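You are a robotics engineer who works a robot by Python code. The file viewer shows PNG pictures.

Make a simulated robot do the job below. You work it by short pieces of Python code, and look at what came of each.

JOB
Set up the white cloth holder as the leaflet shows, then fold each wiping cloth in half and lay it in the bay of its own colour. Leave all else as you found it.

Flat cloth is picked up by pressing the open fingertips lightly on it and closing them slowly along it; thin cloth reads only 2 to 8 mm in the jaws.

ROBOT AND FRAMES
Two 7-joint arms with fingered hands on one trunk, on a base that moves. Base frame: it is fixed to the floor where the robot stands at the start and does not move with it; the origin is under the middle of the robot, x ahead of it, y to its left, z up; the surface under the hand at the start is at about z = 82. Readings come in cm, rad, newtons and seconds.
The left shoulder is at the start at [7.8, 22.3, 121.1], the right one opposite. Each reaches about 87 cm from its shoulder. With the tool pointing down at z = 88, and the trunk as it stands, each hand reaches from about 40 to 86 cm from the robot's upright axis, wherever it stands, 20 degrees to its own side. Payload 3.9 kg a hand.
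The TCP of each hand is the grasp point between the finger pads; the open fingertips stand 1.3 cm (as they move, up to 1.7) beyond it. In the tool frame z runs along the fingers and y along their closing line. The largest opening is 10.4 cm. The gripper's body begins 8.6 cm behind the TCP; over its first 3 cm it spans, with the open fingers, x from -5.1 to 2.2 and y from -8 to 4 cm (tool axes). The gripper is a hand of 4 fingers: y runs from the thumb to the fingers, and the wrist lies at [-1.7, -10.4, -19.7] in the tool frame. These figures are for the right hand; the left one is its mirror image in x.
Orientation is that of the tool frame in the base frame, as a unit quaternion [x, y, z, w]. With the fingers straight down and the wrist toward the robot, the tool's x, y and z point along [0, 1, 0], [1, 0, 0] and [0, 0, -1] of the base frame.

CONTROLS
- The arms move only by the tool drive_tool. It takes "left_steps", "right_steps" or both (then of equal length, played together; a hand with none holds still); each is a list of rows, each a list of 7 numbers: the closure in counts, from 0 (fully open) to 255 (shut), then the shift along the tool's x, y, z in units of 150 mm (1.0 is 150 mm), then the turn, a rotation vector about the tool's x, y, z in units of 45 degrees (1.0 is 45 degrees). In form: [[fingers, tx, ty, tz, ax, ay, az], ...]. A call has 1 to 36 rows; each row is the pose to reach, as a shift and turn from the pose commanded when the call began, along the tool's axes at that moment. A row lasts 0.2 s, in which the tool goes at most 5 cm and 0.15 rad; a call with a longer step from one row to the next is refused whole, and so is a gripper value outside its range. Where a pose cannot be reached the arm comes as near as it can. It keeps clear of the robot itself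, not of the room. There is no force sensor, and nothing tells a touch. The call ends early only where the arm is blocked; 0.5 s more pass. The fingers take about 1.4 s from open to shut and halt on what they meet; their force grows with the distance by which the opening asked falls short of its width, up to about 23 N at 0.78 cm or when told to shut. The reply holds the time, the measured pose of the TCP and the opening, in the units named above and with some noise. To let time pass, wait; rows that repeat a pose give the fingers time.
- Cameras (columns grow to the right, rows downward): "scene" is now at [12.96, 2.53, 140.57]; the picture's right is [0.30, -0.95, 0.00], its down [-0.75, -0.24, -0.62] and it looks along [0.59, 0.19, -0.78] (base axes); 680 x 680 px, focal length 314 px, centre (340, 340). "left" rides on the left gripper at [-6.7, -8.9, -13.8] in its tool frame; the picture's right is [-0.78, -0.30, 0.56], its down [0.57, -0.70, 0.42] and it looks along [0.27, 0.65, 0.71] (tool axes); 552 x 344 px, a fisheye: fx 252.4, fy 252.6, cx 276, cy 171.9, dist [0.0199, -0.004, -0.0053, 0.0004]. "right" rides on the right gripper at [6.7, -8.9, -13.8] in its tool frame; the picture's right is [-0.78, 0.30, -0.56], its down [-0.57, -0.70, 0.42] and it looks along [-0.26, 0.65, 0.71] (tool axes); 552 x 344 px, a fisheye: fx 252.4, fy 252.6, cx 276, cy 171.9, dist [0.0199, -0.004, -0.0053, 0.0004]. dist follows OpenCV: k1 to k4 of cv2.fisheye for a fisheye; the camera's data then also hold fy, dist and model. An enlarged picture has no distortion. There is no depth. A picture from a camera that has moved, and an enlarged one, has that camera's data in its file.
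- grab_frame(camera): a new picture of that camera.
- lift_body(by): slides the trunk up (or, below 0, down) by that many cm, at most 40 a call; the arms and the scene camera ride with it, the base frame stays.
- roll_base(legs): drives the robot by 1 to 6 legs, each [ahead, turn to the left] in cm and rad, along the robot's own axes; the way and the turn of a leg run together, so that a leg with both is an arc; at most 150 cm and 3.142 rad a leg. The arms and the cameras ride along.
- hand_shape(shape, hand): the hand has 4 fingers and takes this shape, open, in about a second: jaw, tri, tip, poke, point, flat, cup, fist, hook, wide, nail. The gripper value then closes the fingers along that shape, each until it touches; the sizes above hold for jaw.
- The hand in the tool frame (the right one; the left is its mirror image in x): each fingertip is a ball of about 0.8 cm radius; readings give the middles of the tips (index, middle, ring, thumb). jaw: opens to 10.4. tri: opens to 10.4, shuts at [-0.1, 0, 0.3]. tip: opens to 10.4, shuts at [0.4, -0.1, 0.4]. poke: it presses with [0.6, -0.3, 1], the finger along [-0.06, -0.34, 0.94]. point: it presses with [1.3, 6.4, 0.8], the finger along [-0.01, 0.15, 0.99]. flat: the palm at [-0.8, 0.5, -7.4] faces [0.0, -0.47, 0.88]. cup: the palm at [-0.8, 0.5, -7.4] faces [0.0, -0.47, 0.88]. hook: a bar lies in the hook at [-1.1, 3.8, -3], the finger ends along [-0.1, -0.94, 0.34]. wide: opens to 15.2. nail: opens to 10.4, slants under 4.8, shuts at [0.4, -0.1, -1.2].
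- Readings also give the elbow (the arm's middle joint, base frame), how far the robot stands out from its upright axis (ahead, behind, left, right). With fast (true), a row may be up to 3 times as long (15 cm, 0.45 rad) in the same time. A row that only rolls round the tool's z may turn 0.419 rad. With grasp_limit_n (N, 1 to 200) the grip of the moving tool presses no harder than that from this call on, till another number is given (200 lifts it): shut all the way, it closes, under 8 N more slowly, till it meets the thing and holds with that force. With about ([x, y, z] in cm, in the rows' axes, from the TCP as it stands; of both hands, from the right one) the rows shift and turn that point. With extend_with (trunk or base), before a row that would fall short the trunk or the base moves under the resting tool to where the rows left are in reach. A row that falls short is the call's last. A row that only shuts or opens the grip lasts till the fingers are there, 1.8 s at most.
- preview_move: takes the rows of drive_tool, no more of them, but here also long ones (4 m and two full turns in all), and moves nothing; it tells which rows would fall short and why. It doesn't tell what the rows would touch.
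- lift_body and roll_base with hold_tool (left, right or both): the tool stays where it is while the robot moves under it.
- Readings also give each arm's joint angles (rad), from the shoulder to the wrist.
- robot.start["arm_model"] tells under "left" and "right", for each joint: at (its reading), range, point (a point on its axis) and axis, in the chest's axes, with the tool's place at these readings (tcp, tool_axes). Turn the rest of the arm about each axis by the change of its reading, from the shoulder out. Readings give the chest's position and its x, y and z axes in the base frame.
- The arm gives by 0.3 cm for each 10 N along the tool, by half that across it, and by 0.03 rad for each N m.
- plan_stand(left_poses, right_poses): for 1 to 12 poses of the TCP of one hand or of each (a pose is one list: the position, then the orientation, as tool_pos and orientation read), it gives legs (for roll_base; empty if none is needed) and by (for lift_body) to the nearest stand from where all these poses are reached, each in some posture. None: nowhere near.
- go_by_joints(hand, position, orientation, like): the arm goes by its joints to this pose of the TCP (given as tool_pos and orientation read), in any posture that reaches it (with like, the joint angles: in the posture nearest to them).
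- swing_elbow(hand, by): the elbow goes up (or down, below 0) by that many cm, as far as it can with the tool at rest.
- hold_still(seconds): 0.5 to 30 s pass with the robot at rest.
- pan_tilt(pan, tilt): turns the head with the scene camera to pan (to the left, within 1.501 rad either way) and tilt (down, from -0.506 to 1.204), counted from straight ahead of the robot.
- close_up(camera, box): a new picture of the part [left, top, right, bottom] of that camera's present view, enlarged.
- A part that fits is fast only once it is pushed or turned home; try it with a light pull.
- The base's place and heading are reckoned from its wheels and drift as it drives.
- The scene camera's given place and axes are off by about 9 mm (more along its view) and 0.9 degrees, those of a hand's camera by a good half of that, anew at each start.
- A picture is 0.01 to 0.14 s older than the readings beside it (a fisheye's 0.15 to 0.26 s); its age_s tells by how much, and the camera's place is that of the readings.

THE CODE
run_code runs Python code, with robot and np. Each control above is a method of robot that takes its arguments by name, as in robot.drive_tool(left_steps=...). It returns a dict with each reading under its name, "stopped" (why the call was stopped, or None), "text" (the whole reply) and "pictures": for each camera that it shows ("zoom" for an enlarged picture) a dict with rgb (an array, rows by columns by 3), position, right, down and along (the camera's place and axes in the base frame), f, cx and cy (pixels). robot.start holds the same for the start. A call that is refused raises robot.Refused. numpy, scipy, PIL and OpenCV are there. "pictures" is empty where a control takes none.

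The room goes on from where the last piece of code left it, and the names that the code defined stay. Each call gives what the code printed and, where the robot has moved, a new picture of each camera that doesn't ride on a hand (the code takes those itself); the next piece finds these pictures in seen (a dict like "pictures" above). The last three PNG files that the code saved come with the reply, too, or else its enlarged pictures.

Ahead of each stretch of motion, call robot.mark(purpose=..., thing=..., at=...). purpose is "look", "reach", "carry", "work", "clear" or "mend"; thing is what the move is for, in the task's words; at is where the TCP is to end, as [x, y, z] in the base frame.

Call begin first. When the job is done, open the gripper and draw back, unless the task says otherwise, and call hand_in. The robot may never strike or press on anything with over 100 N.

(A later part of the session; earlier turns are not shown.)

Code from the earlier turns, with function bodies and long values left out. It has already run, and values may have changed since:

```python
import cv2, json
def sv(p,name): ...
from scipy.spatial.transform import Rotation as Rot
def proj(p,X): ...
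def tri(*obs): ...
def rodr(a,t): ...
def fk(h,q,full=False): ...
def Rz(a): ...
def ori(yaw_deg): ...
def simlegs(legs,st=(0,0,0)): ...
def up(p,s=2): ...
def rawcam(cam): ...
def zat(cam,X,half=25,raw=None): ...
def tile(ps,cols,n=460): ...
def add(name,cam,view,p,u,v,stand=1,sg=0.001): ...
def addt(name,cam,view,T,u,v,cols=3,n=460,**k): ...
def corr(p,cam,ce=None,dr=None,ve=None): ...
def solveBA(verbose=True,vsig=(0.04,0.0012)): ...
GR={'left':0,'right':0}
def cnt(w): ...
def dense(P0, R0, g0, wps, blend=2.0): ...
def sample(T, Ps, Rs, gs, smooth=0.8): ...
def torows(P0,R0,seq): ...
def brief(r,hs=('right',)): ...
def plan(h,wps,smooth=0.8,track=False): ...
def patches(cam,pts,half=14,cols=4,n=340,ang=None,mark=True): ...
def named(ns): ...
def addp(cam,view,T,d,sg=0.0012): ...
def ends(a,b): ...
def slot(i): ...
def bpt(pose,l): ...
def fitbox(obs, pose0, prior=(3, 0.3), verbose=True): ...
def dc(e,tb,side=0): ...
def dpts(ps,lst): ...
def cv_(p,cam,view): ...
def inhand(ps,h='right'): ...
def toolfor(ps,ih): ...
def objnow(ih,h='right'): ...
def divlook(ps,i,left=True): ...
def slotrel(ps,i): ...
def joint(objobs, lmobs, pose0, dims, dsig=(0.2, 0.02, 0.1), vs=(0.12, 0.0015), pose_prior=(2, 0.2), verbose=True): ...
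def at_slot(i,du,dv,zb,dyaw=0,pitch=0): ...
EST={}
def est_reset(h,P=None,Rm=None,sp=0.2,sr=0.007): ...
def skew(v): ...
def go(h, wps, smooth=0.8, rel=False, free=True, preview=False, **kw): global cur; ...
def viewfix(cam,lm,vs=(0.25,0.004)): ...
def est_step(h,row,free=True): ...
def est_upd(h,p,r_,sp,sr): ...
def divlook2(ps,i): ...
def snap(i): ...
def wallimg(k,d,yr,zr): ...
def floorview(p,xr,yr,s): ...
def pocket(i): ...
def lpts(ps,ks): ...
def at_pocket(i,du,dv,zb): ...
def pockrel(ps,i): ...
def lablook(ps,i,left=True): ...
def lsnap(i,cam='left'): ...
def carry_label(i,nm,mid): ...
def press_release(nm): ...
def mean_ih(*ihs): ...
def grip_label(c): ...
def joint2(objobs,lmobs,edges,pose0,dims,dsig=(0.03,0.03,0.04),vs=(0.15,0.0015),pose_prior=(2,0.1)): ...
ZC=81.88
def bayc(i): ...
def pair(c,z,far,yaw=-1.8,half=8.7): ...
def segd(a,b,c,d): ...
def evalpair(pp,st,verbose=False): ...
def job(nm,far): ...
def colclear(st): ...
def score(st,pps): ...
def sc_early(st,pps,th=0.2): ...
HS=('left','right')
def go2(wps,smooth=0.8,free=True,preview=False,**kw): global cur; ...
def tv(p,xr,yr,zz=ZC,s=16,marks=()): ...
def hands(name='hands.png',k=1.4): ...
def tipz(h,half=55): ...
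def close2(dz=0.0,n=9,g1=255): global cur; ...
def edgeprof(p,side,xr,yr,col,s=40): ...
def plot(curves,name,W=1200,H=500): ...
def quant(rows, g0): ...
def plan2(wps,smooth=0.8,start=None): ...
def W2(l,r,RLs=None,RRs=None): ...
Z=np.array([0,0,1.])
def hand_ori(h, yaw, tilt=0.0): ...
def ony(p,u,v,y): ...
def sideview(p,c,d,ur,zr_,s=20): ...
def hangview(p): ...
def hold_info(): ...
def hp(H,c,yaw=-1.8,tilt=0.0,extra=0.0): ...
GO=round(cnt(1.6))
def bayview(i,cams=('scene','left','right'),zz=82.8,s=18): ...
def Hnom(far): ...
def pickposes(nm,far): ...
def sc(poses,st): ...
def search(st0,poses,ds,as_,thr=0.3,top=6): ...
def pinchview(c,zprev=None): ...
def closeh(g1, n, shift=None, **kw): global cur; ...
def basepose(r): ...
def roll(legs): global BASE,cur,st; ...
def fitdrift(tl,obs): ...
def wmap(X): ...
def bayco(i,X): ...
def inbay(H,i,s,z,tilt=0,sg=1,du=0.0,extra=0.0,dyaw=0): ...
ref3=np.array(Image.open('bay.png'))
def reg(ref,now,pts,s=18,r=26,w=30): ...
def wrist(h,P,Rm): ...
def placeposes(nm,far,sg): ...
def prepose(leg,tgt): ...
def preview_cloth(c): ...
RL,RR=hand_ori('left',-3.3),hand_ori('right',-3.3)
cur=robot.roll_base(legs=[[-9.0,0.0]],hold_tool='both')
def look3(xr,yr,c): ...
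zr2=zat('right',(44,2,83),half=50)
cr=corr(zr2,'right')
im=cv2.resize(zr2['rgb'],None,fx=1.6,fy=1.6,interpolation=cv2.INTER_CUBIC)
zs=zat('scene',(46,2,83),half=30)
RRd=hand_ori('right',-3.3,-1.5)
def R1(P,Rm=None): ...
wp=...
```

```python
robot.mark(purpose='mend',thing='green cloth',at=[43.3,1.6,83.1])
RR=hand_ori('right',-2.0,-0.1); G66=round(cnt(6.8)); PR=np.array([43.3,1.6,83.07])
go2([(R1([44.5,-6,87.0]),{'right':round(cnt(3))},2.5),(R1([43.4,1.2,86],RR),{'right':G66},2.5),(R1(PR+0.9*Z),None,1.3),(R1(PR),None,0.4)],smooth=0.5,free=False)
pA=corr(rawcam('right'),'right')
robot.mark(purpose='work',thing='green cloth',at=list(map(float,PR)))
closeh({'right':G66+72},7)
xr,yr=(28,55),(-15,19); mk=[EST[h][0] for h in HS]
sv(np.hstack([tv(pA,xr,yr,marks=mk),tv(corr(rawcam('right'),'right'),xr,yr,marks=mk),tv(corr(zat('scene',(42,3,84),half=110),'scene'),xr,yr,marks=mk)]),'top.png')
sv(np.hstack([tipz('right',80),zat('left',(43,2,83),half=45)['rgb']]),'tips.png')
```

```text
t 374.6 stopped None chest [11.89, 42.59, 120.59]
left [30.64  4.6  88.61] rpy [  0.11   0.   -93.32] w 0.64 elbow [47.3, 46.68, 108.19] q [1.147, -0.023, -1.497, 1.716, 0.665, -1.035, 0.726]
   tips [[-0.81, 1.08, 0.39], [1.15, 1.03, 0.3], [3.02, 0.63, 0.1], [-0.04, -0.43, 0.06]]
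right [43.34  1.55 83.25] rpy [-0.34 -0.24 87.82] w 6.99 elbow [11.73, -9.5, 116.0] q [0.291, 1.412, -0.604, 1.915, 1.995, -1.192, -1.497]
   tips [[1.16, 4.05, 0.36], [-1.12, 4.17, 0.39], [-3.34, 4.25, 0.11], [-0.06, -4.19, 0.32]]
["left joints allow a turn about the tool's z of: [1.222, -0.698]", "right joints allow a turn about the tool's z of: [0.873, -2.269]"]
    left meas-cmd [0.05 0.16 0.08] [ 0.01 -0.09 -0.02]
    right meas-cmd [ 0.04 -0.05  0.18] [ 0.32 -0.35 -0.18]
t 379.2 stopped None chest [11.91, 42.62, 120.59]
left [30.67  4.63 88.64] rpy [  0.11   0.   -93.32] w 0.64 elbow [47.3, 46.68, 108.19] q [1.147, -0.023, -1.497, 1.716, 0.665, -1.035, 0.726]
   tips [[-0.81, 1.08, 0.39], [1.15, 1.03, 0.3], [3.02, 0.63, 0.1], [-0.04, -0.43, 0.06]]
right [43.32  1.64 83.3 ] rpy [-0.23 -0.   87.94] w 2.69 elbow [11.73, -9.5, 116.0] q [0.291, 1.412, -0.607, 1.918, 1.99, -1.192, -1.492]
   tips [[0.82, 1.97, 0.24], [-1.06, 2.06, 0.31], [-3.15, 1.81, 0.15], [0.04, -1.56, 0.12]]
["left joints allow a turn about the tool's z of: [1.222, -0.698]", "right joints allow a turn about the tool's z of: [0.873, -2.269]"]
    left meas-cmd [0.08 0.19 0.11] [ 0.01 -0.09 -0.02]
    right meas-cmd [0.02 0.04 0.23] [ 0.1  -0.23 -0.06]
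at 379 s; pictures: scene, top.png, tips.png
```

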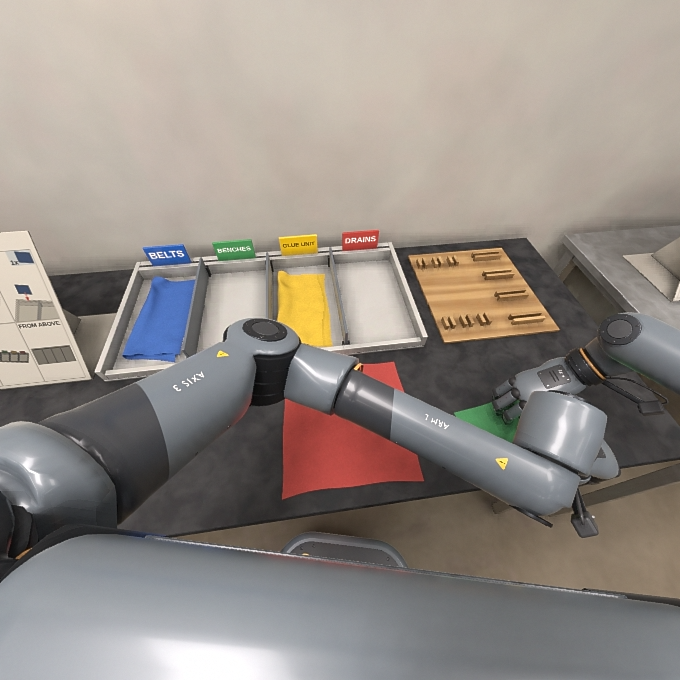

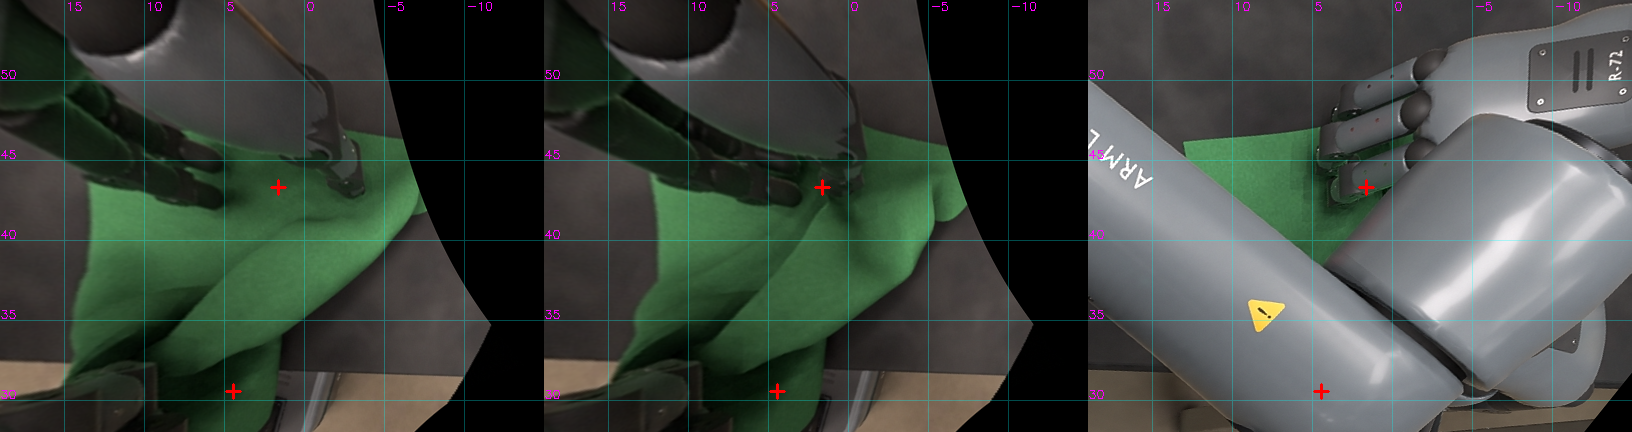

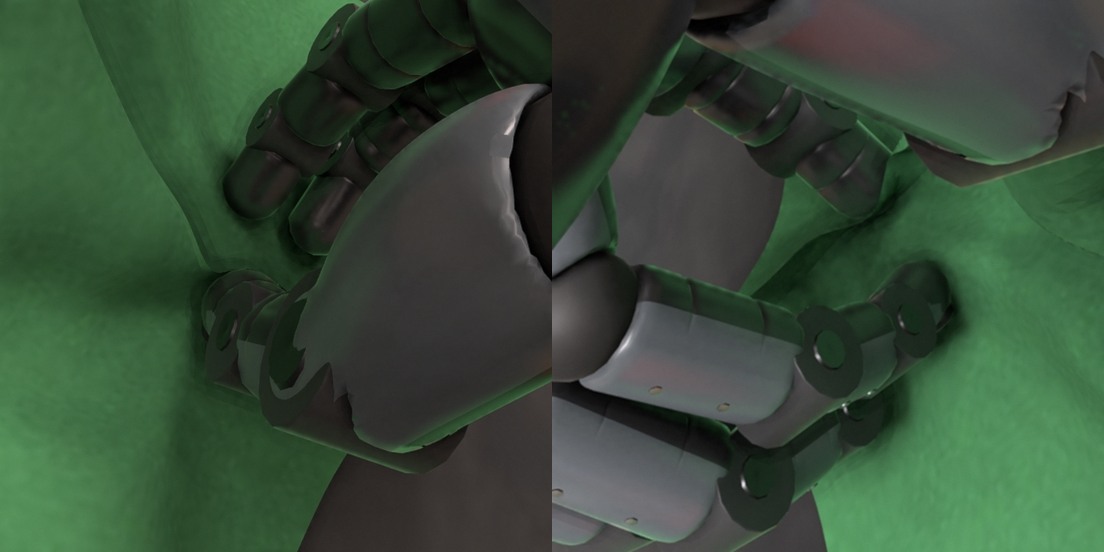

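```python
GR['right']=192.0
closeh({'right':255},5,shift={'right':[0,0,-0.04]})
t1=np.hstack([tipz('right',60),zat('left',(43,2,83),half=35)['rgb']])
if cur['right_gripper_width']<1.6:
    go2([(R1(PR+3*Z),None,0.7)],smooth=0.5)
t2=np.hstack([tipz('right',60),zat('left',(43,2,85.5),half=35)['rgb']])
sv(np.vstack([t1,t2]),'tips.png'); hands()
```

```text
t 380.7 stopped None chest [11.9, 42.62, 120.59]
left [30.64  4.62 88.63] rpy [  0.11   0.   -93.32] w 0.64 elbow [47.3, 46.68, 108.19] q [1.147, -0.023, -1.497, 1.716, 0.665, -1.035, 0.726]
   tips [[-0.81, 1.08, 0.39], [1.15, 1.03, 0.3], [3.02, 0.63, 0.1], [-0.04, -0.43, 0.06]]
right [43.37  1.71 83.37] rpy [-0.12  0.23 87.82] w 0.82 elbow [11.62, -9.62, 115.8] q [0.293, 1.414, -0.606, 1.922, 1.988, -1.192, -1.489]
   tips [[0.83, 1.21, 0.27], [-1.09, 1.03, 0.25], [-2.98, 0.83, 0.09], [0.06, -0.17, -0.12]]
["left joints allow a turn about the tool's z of: [1.222, -0.698]", "right joints allow a turn about the tool's z of: [0.873, -2.269]"]
    left meas-cmd [0.05 0.18 0.1 ] [ 0.01 -0.09 -0.02]
    right meas-cmd [0.07 0.11 0.34] [-0.13 -0.11 -0.18]
t 382.5 stopped None chest [11.91, 42.52, 120.79]
left [30.69  4.56 88.6 ] rpy [  0.     0.   -93.32] w 0.64 elbow [47.3, 46.68, 108.19] q [1.147, -0.023, -1.497, 1.716, 0.665, -1.035, 0.726]
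   tips [[-0.81, 1.08, 0.39], [1.15, 1.03, 0.3], [3.02, 0.63, 0.1], [-0.04, -0.43, 0.06]]
right [43.42  1.73 86.21] rpy [-0.    0.23 87.82] w 0.37 elbow [11.32, -9.75, 117.55] q [0.295, 1.468, -0.559, 1.963, 2.035, -1.213, -1.461]
   tips [[0.75, 1.02, 0.39], [-1.13, 0.93, 0.25], [-2.96, 0.42, -0.01], [-0.18, -0.2, 0.02]]
["left joints allow a turn about the tool's z of: [1.222, -0.698]", "right joints allow a turn about the tool's z of: [0.873, -2.269]"]
    left meas-cmd [0.1  0.12 0.07] [ 0.01  0.03 -0.02]
    right meas-cmd [0.12 0.13 0.14] [-0.13  0.   -0.18]
at 383 s; pictures: scene, tips.png, hands.png
```

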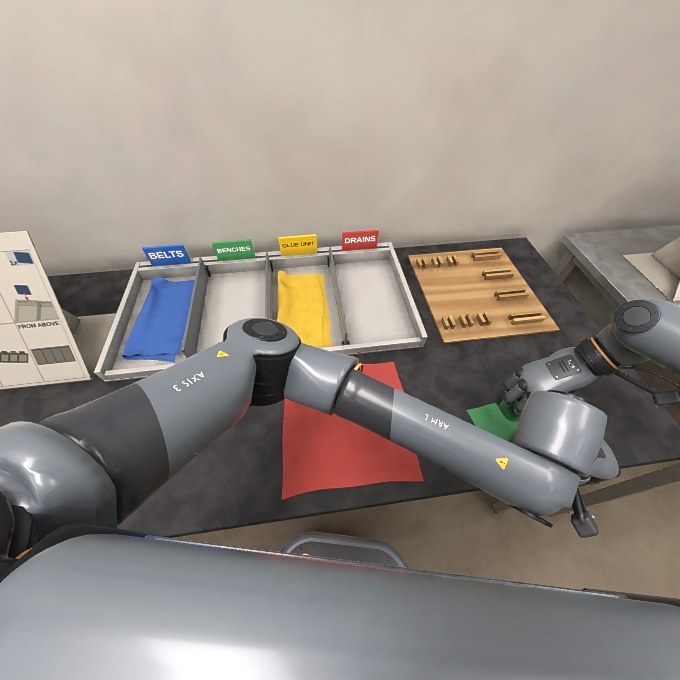

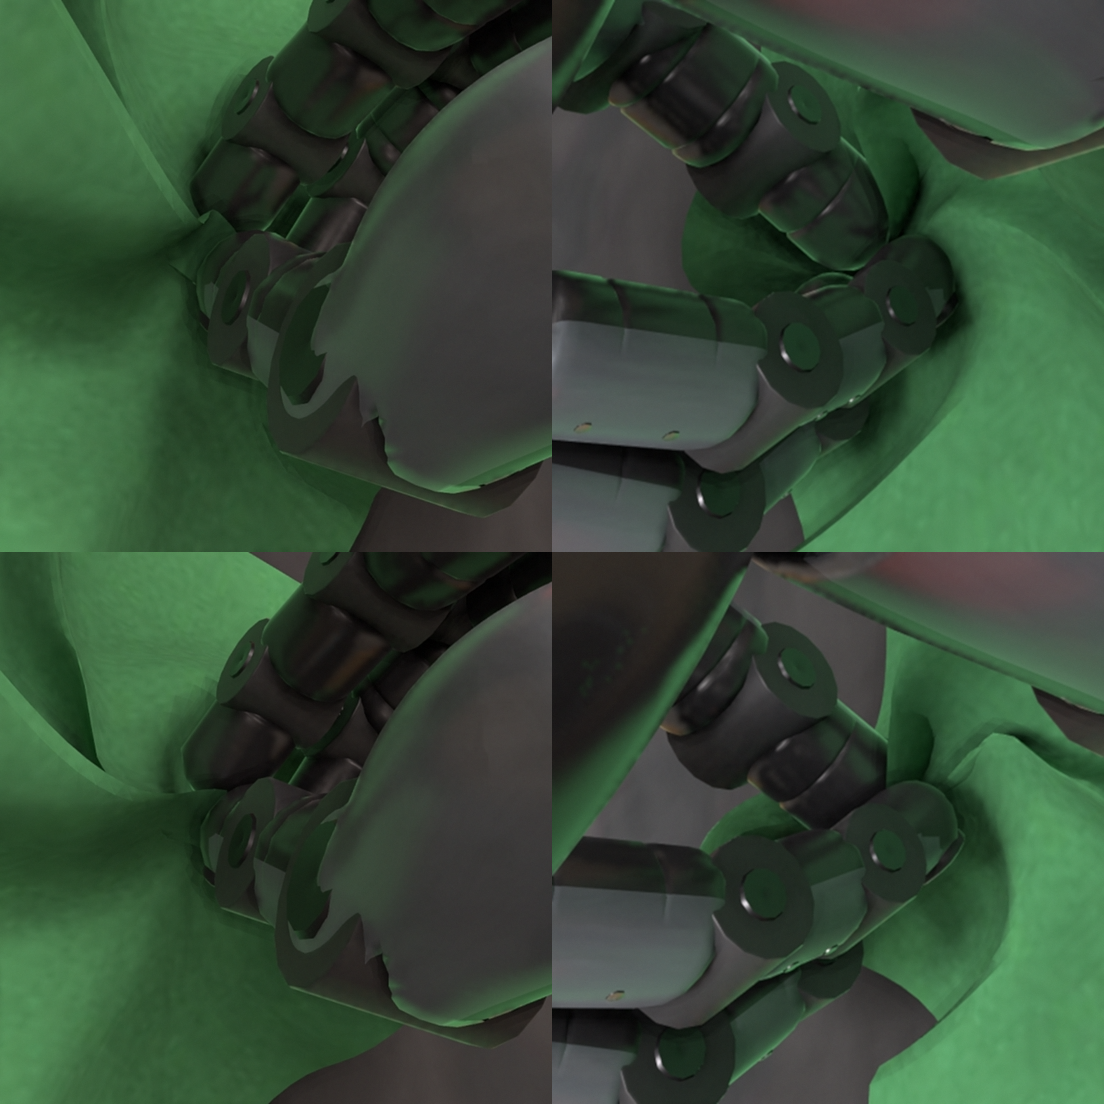

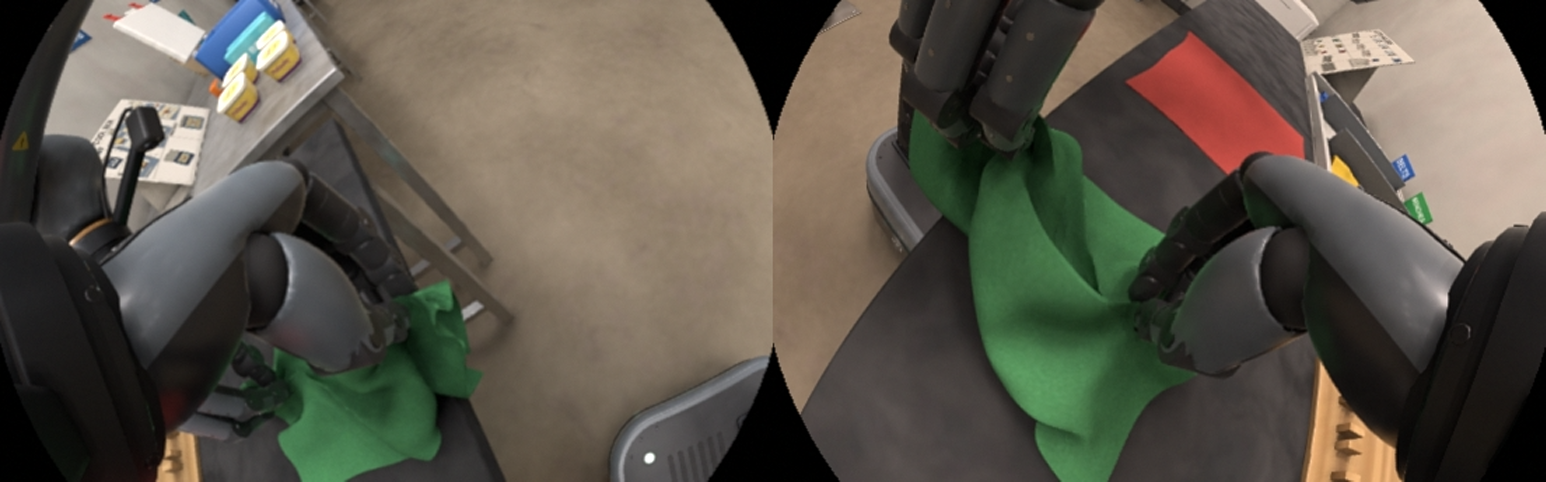

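```python
robot.mark(purpose='work',thing='green cloth',at=[51.3,4.0,101])
RR=hand_ori('right',-3.3)
wp=[(W2([30.6,4.5,91],[44.3,2.2,89.5]),None,1.1),(W2([31.2,4.6,96],[47.0,3.3,95.7],RL,RR),None,1.6),(W2([34.5,5.0,101],[51.25,4.05,101]),None,1.6)]
go2(wp,smooth=0.8)
hands()
zs=zat('scene',(43,4.5,94),half=100); cs=corr(zs,'scene'); zl=zat('left',(31.5,5,93),half=85); zr=zat('right',(46,4.5,93),half=130)
sv(np.hstack([zs['rgb'],cv2.resize(zl['rgb'],(680,680))]),'z.png'); sv(zr,'a.png')
```

```text
t 386.0 stopped None chest [11.93, 42.48, 120.98]
left [ 34.49   5.19 100.97] rpy [  0.11   0.   -93.32] w 0.63 elbow [50.3, 47.1, 113.49] q [1.3, 0.066, -1.229, 1.841, 0.911, -1.216, 0.635]
   tips [[-0.81, 1.08, 0.39], [1.15, 1.03, 0.3], [3.02, 0.63, 0.1], [-0.04, -0.43, 0.06]]
right [ 51.26   4.12 100.96] rpy [-0.11 -0.23 86.91] w 0.33 elbow [17.23, -9.6, 118.89] q [0.653, 1.377, -0.487, 1.888, 2.117, -1.477, -1.173]
   tips [[0.75, 1.02, 0.39], [-1.13, 0.93, 0.25], [-2.96, 0.42, -0.01], [-0.18, -0.2, 0.02]]
["left joints allow a turn about the tool's z of: [1.396, -1.047]", "right joints allow a turn about the tool's z of: [1.396, -2.269]"]
    left meas-cmd [-0.01  0.19 -0.03] [-0.   -0.11 -0.02]
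    right meas-cmd [ 0.01  0.07 -0.04] [ 0.23 -0.12  0.21]
at 386 s; pictures: scene, hands.png, z.png, a.png
```

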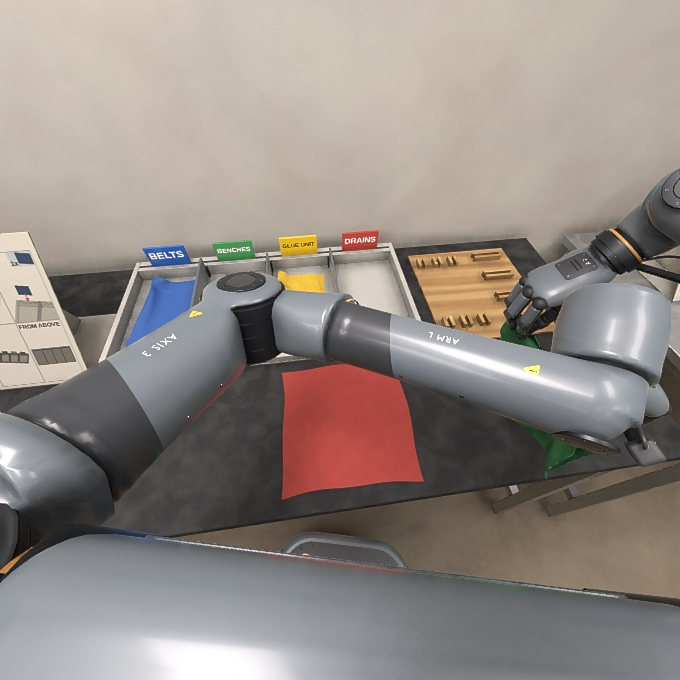

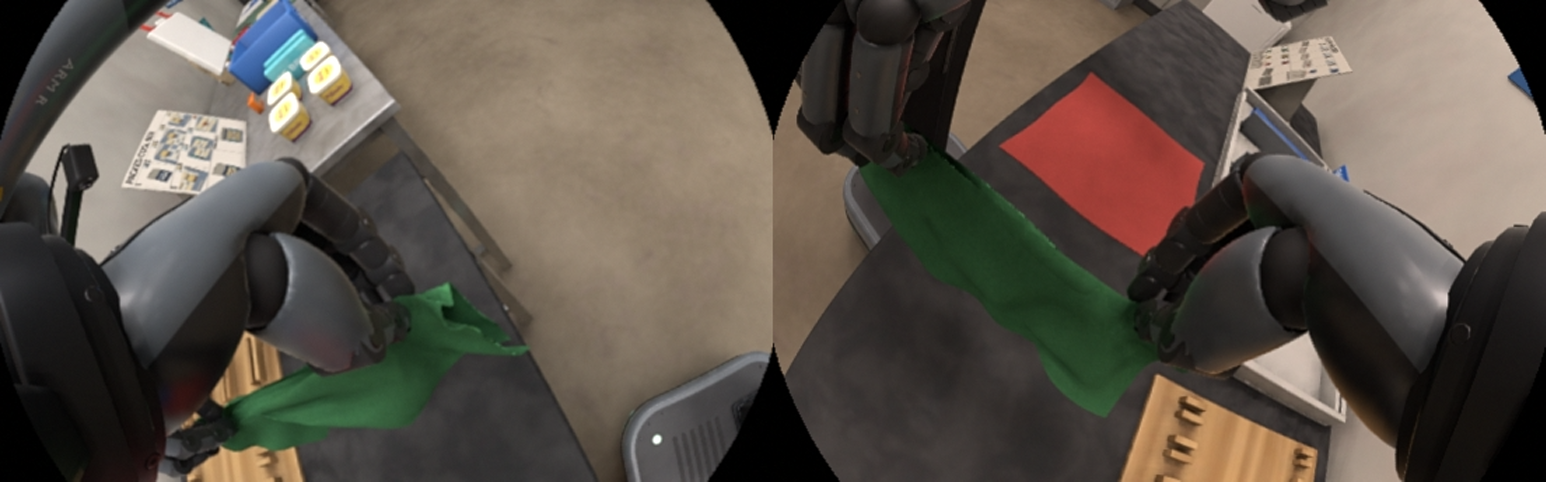

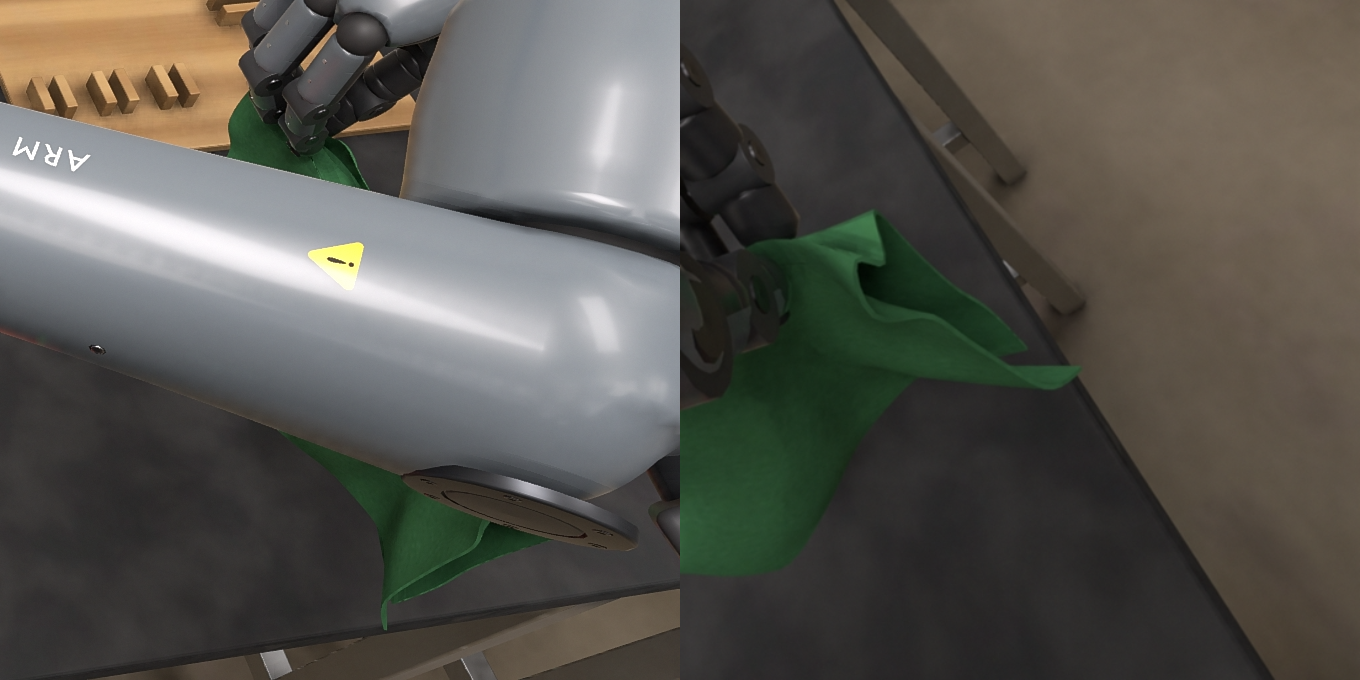

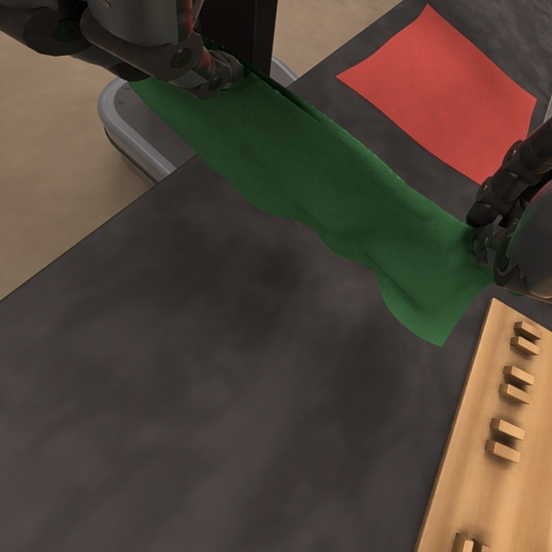

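```python
BASE=basepose(cur); s0=tuple(BASE); st=s0+(121,)
for q in search(s0,placeposes('green','right',1),range(4,15,2),np.arange(0.4,0.9,0.05),0.45,top=4): print(q)
H=hold_info(); print(H['D'],H['ly'])
leg=(9,0.6); du=0.0
tgt=inbay(H,2,4.0,105.5,du=du); pre=prepose(leg,tgt); print({h:pre[h][0] for h in HS})
c0=(EST['left'][0]+EST['right'][0])/2
wp=[(hp(H,c0+[4,1.5,4.3],H['ly']-5),None,2.2),(pre,None,3.4)]
seq=go2(wp,smooth=1.3,preview=True)
print([round(float(evalpair({h:seq[h][k][:2] for h in HS},st)),2) for k in range(0,len(seq['left']),2)])
for f in np.linspace(0,1,6):
    nb=simlegs([(leg[0]*f,leg[1]*f)],BASE); print(nb,[ (Rz(nb[2]-BASE[2])@(pre[h][0]-[BASE[0],BASE[1],0])+[nb[0],nb[1],0]).round(1) for h in HS], round(colclear(nb),1))
```

```text
(np.float64(22.249999999999996), 6, np.float64(0.65), np.float64(0.45), array([17.82, 42.78,  0.38]))
(np.float64(22.5), 10, np.float64(0.5), np.float64(0.5), array([21.82, 42.24,  0.23]))
(np.float64(22.75), 4, np.float64(0.75), np.float64(0.48), array([15.82, 42.87,  0.48]))
(np.float64(23.0), 8, np.float64(0.6), np.float64(0.56), array([19.81, 42.68,  0.33]))
16.783142738578764 -3.362155145424718
{'left': array([ 59.99,  22.27, 105.5 ]), 'right': array([ 73.54,  12.36, 105.5 ])}
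16 every row is in reach
left fingertips at the last pose, as now bent (base frame): [[58.7, 21.9, 105.2], [60.3, 20.8, 105.3], [62.1, 20.0, 105.5], [60.2, 22.6, 105.6]]
right fingertips at the last pose, as now bent (base frame): [[73.6, 13.6, 105.1], [75.1, 12.4, 105.2], [76.3, 10.9, 105.5], [73.6, 12.1, 105.5]]
[0.46, 0.46, 0.46, 0.48, 0.52, 0.56, 0.58, 0.58]
[11.93 42.48 -0.27] [array([ 60. ,  22.3, 105.5]), array([ 73.5,  12.4, 105.5])] 21.1
[13.69 42.1  -0.15] [array([ 63.8,  27.8, 105.5]), array([ 78.5,  19.6, 105.5])] 20.7
[15.48 41.93 -0.03] [array([ 67. ,  33.7, 105.5]), array([ 82.5,  27.3, 105.5])] 20.3
[17.28 41.97  0.09] [array([ 69.4,  40. , 105.5]), array([ 85.5,  35.5, 105.5])] 17.2
[19.06 42.23  0.21] [array([ 71. ,  46.5, 105.5]), array([ 87.6,  44. , 105.5])] 14.1
[20.79 42.71  0.33] [array([ 71.9,  53.2, 105.5]), array([ 88.6,  52.6, 105.5])] 11.0
at 386 s; pictures: scene
```

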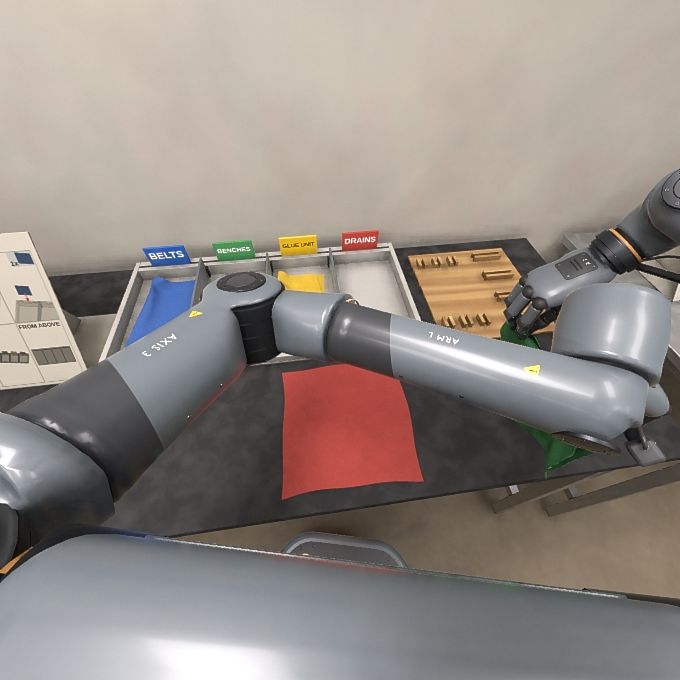

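```python
robot.mark(purpose='carry',thing='green cloth',at=list(map(float,inbay(H,2,10.5,85.5,22,du=du)['right'][0])))
go2(wp,smooth=1.3)
roll([leg])
hands()
now3=bayview(3,('scene',)); print('du, dv, score\n',reg(ref3,now3,[(313,114),(298,563),(76,524),(95,72)]))
zs=zat('scene',(80,53,99),half=75); cs=corr(zs,'scene'); zl=zat('left',(71,54,96),half=110); zr=zat('right',(85,53,96),half=120)
sv(np.hstack([zs['rgb'],cv2.resize(zl['rgb'],(680,680))]),'z.png'); sv(np.hstack([cv2.resize(zr['rgb'],(612,612)),now3]),'a.png')
```

```text
t 389.5 stopped None chest [11.95, 42.53, 120.77]
left [ 59.99  22.14 105.68] rpy [  -0.18    0.18 -125.89] w 0.63 elbow [54.81, 60.63, 115.36] q [1.192, 0.546, -0.78, 1.632, 1.73, -1.478, -0.695]
   tips [[-0.81, 1.08, 0.39], [1.15, 1.03, 0.3], [3.02, 0.63, 0.1], [-0.04, -0.43, 0.06]]
right [ 73.59  12.33 105.45] rpy [-0.18 -0.18 54.11] w 0.33 elbow [34.35, -1.73, 118.64] q [1.189, 0.838, -0.792, 1.356, 1.676, -1.286, -0.555]
   tips [[0.75, 1.02, 0.39], [-1.1, 0.75, 0.28], [-2.96, 0.42, -0.01], [-0.03, -0.15, -0.05]]
["left joints allow a turn about the tool's z of: [1.222, -3.316]", "right joints allow a turn about the tool's z of: [1.571, -0.698]"]
    left meas-cmd [-0.   -0.13  0.18] [0.27 0.05 0.23]
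    right meas-cmd [ 0.05 -0.03 -0.05] [ 0.02 -0.22  0.18]
t 391.9 stopped None chest [20.3, 42.76, 120.72]
left [ 71.41  53.55 105.64] rpy [ -0.12   0.23 -91.15] w 0.63 elbow [45.08, 82.19, 115.34] q [1.192, 0.546, -0.78, 1.63, 1.73, -1.48, -0.695]
   tips [[-0.81, 1.08, 0.39], [1.15, 1.03, 0.3], [3.02, 0.63, 0.1], [-0.04, -0.43, 0.06]]
right [ 88.39  53.1  105.53] rpy [-0.11 -0.12 88.97] w 0.3 elbow [64.54, 19.09, 118.22] q [1.189, 0.838, -0.792, 1.354, 1.676, -1.29, -0.553]
   tips [[0.78, 0.88, 0.29], [-1.1, 0.75, 0.28], [-2.96, 0.42, -0.01], [-0.06, -0.14, -0.01]]
base [20.3  42.76  0.33] planned [20.79 42.71  0.33]
   left meas-pred [ 0.11 -0.09  0.09]
   right meas-pred [ 0.32 -0.19  0.03]
du, dv, score
 [[0.17 0.33 0.98]
 [0.22 0.33 0.97]
 [0.22 0.33 0.98]
 [0.28 0.39 0.98]]
at 394 s; pictures: scene, hands.png, z.png, a.png
```

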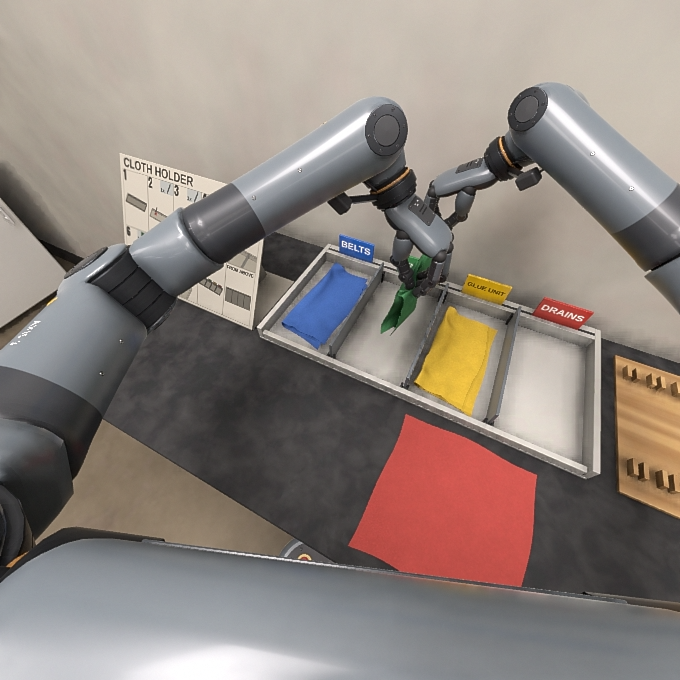

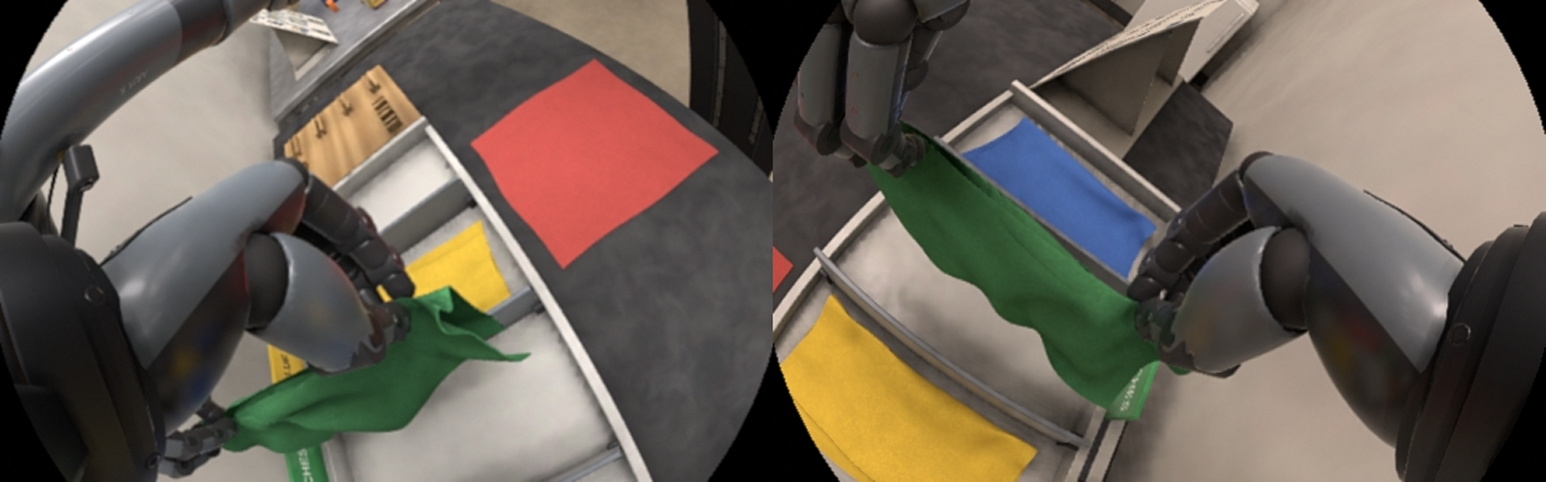

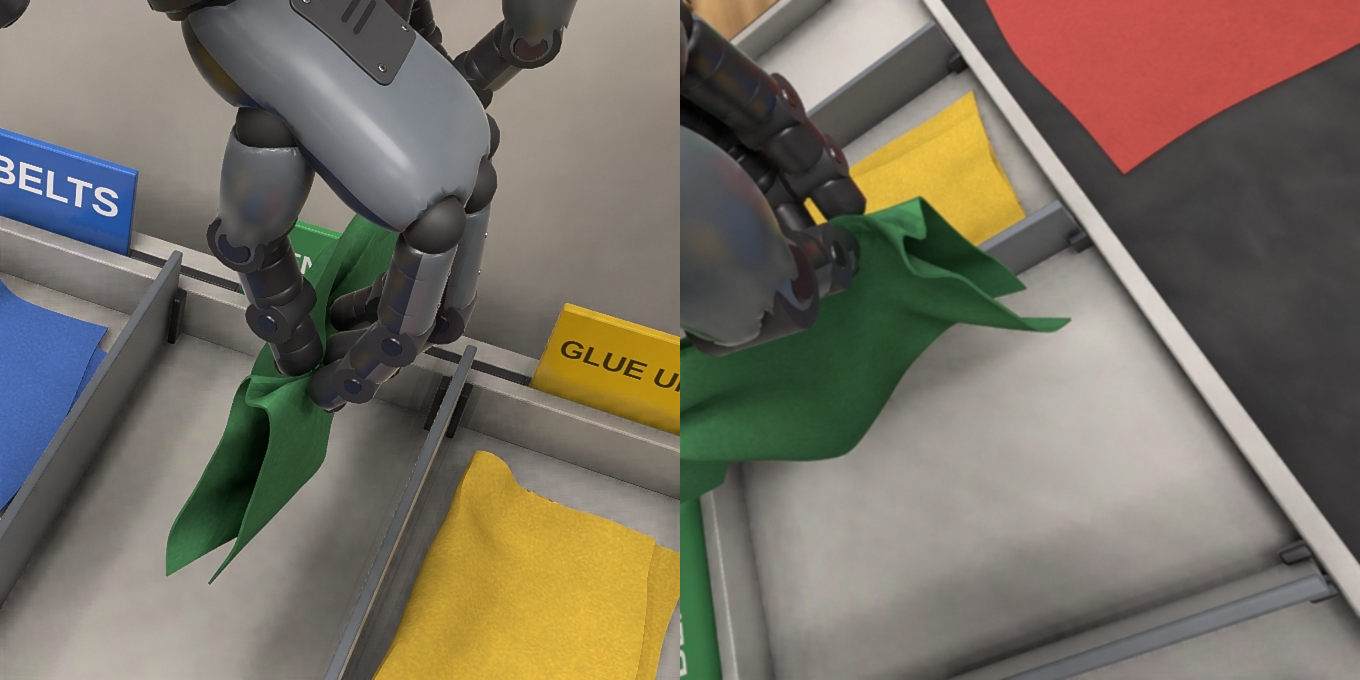

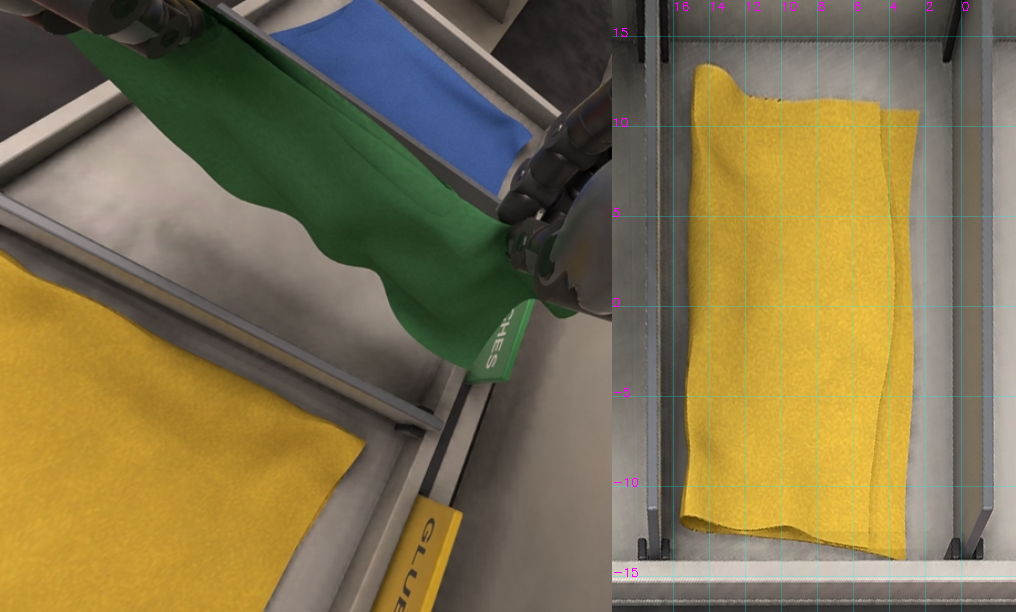

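```python
DR=np.array([0.22,0.34,0.0]); cl=corr(zl,'left'); cr=corr(zr,'right'); k=552/680
for nm,o in [('near back',((cs,166,576),(cl,(1071-680)*k,319*k))),('near front',((cs,210,583),(cl,(1026-680)*k,290*k)))]:
    X,e=tri(*o); print(nm,bayco(2,X),e)
for h in HS: print(h,bayco(2,EST[h][0]))
yA=wmap(bayc(2))[1]-8.2
for s_ in (1,2,3,4,5,6): print(s_,'far front corner',bayco(2,ony(cr,466*552/612,366*552/612,yA+s_-0.35)),'bulge',bayco(2,ony(cl,(850-680)*k,455*k,yA+s_+2)))
sv(np.hstack([hangview(cr),hangview(cl)]),'a.png')
sv(np.hstack([zat('left',(86,54,97),half=50)['rgb'],zat('right',(90,52,96),half=55)['rgb']]),'b.png')
```

```text
near back [-12.96   7.13  95.29] [0.15, 0.15]
near front [-12.03   5.35  94.86] [0.0, 0.0]
left [ -9.04   4.47 105.56]
right [  7.88   4.59 105.51]
1 far front corner [10.45  0.97 98.27] bulge [10.59  3.33 73.48]
2 far front corner [12.22  2.03 94.07] bulge [ 8.16  4.25 77.72]
3 far front corner [13.99  3.09 89.88] bulge [ 5.73  5.18 81.97]
4 far front corner [15.76  4.14 85.69] bulge [ 3.31  6.1  86.21]
5 far front corner [17.52  5.2  81.5 ] bulge [ 0.88  7.03 90.46]
6 far front corner [19.29  6.26 77.3 ] bulge [-1.54  7.95 94.7 ]
at 394 s; pictures: a.png, b.png
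```

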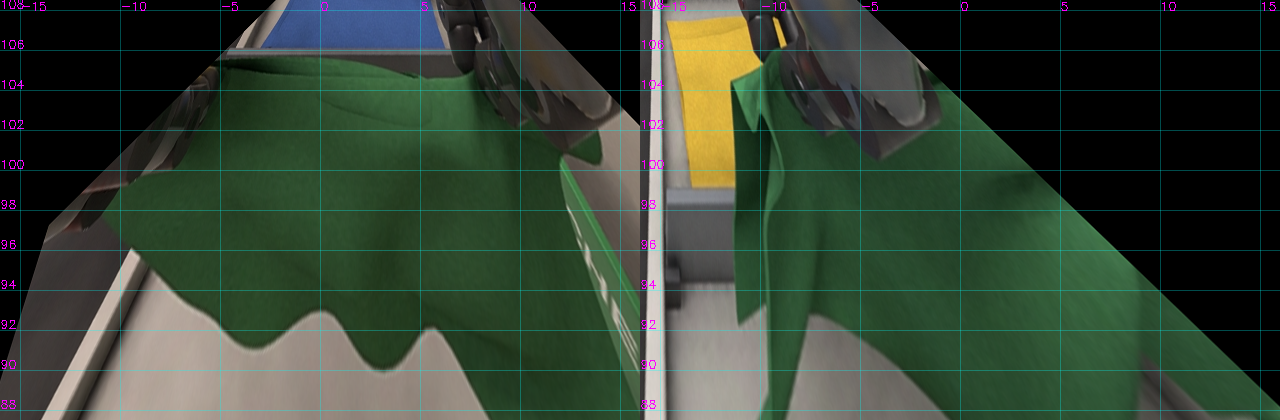

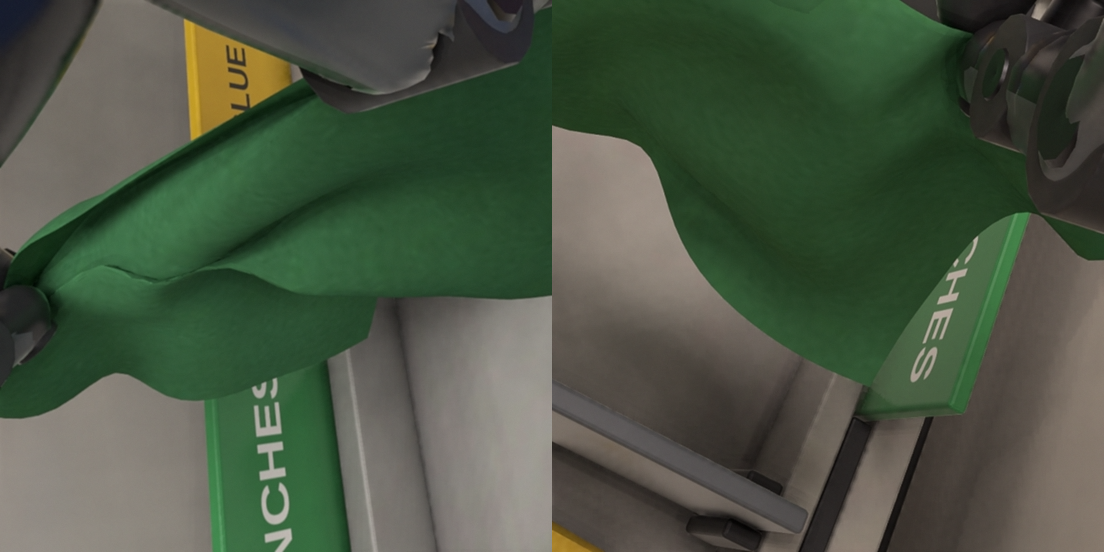

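```python
H=hold_info(); du=0.1
lay=[((3.7,99.2,0),2.2),((-0.6,95.8,0),1.4),((-1.0,93.7,1),1.2),((0.4,92.0,4),1.3),((4.1,89.2,11),1.3),((7.8,86.7,17),1.3),((10.0,85.4,21),1.0)]
wp=[(inbay(H,2,*a,du=du),None,v) for a,v in lay]
go2(wp,smooth=0.7,preview=True)
go2(wp,smooth=0.7)
hands()
sv(zat('scene',(76,57,87),half=75),'z.png')
```

```text
23 every row is in reach
left fingertips at the last pose, as now bent (base frame): [[71.6, 58.3, 84.7], [73.5, 58.3, 84.8], [75.4, 58.5, 85.2], [72.4, 59.5, 85.6]]
right fingertips at the last pose, as now bent (base frame): [[88.5, 59.6, 85.5], [90.4, 59.5, 85.4], [92.3, 58.9, 85.6], [89.4, 58.6, 85.4]]
t 398.7 stopped None chest [20.46, 42.72, 120.83]
left [72.48 58.95 85.43] rpy [ -0.1   21.2  -91.77] w 0.57 elbow [44.69, 80.25, 110.61] q [1.089, 0.459, -1.143, 1.466, 1.368, -1.36, -0.808]
   tips [[-0.81, 1.08, 0.39], [1.15, 1.03, 0.3], [3.02, 0.63, 0.1], [-0.04, -0.43, 0.06]]
right [89.24 58.57 85.22] rpy [ -0.12 -20.73  88.74] w 0.3 elbow [61.09, 23.59, 107.67] q [0.888, 0.529, -0.679, 0.986, 1.791, -0.927, -1.127]
   tips [[0.78, 0.88, 0.29], [-1.1, 0.75, 0.28], [-2.96, 0.42, -0.01], [-0.06, -0.14, -0.01]]
["left joints allow a turn about the tool's z of: [1.047, -2.793]", "right joints allow a turn about the tool's z of: [0.349, -0.175]"]
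    left meas-cmd [ 0.25 -0.13  0.03] [ 0.13  0.16 -0.17]
    right meas-cmd [ 0.09  0.03 -0.18] [-0.33  0.06  0.21]
at 399 s; pictures: scene, hands.png, z.png
```

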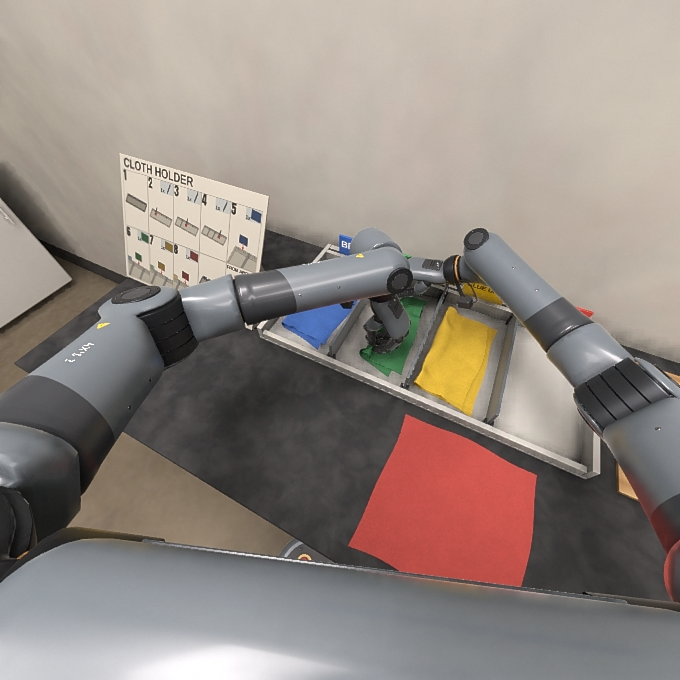

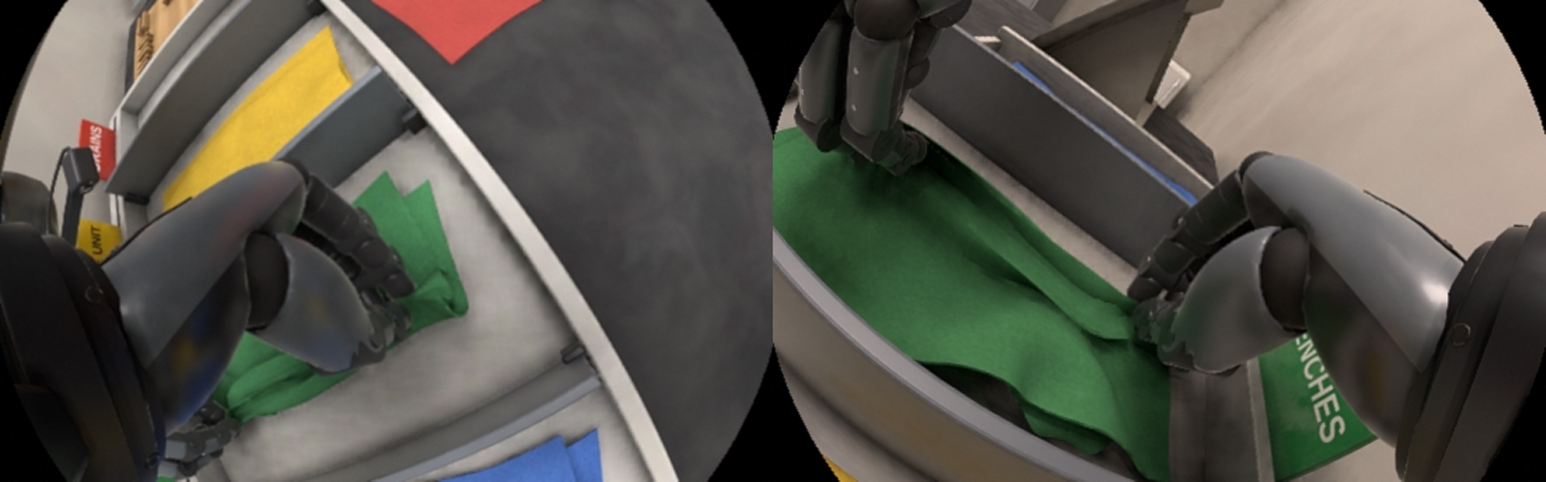

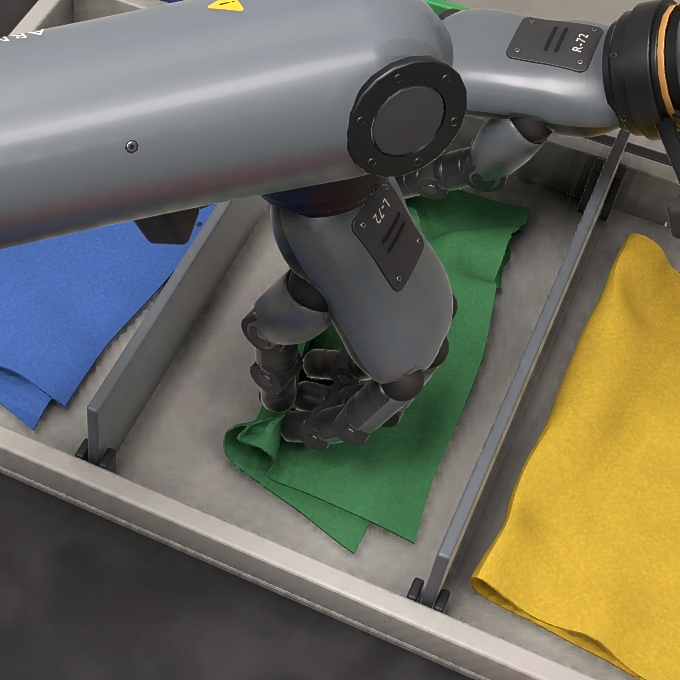

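```python
H=hold_info(); H['R']={h:Rot.from_euler('x',-21,degrees=True).as_matrix()@H['R'][h] for h in HS}
e=0.5
wp=[(inbay(H,2,11.0,85.5,23,du=du,extra=e),None,0.7),(inbay(H,2,11.2,85.4,24,du=du,extra=e),GO,0.5),(inbay(H,2,11.5,85.35,25,du=du,extra=e),None,0.5,2.0),(inbay(H,2,12.7,85.4,27,du=du,extra=e,dyaw=-1.5),None,0.6),(inbay(H,2,12.6,87.8,27,du=du-0.3,extra=e,dyaw=-1.5),None,1.2),(inbay(H,2,9.0,92,14,du=du-1.5),None,2.0)]
robot.mark(purpose='clear',thing='green cloth',at=list(map(float,wp[-1][0]['right'][0])))
go2(wp,smooth=0.5)
hands()
sv(zat('scene',(76,57,87),half=75),'z.png')
sv(bayview(2),'bay2.png')
```

```text
t 401.9 stopped None chest [20.48, 42.72, 120.78]
left [71.12 58.19 92.05] rpy [ -0.21  14.47 -91.64] w 1.57 elbow [43.56, 82.76, 111.86] q [1.098, 0.562, -1.025, 1.627, 1.497, -1.407, -0.768]
   tips [[-0.79, 1.59, 0.36], [1.09, 1.62, 0.41], [3.11, 1.59, -0.06], [-0.02, -1.65, 0.3]]
right [87.78 57.73 92.06] rpy [ -0.05 -13.9   88.51] w 1.48 elbow [62.2, 19.58, 110.22] q [0.939, 0.71, -0.784, 1.297, 1.695, -0.946, -0.778]
   tips [[0.84, 1.46, 0.43], [-1.06, 1.66, 0.39], [-3.1, 1.59, 0.08], [0.01, -1.59, 0.22]]
["left joints allow a turn about the tool's z of: [1.222, -2.269]", "right joints allow a turn about the tool's z of: [1.571, -0.698]"]
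    left meas-cmd [0.38 0.07 0.05] [0.39 0.25 0.21]
    right meas-cmd [0.2  0.14 0.06] [-0.12  0.08  0.1 ]
at 402 s; pictures: scene, hands.png, z.png, bay2.png
```

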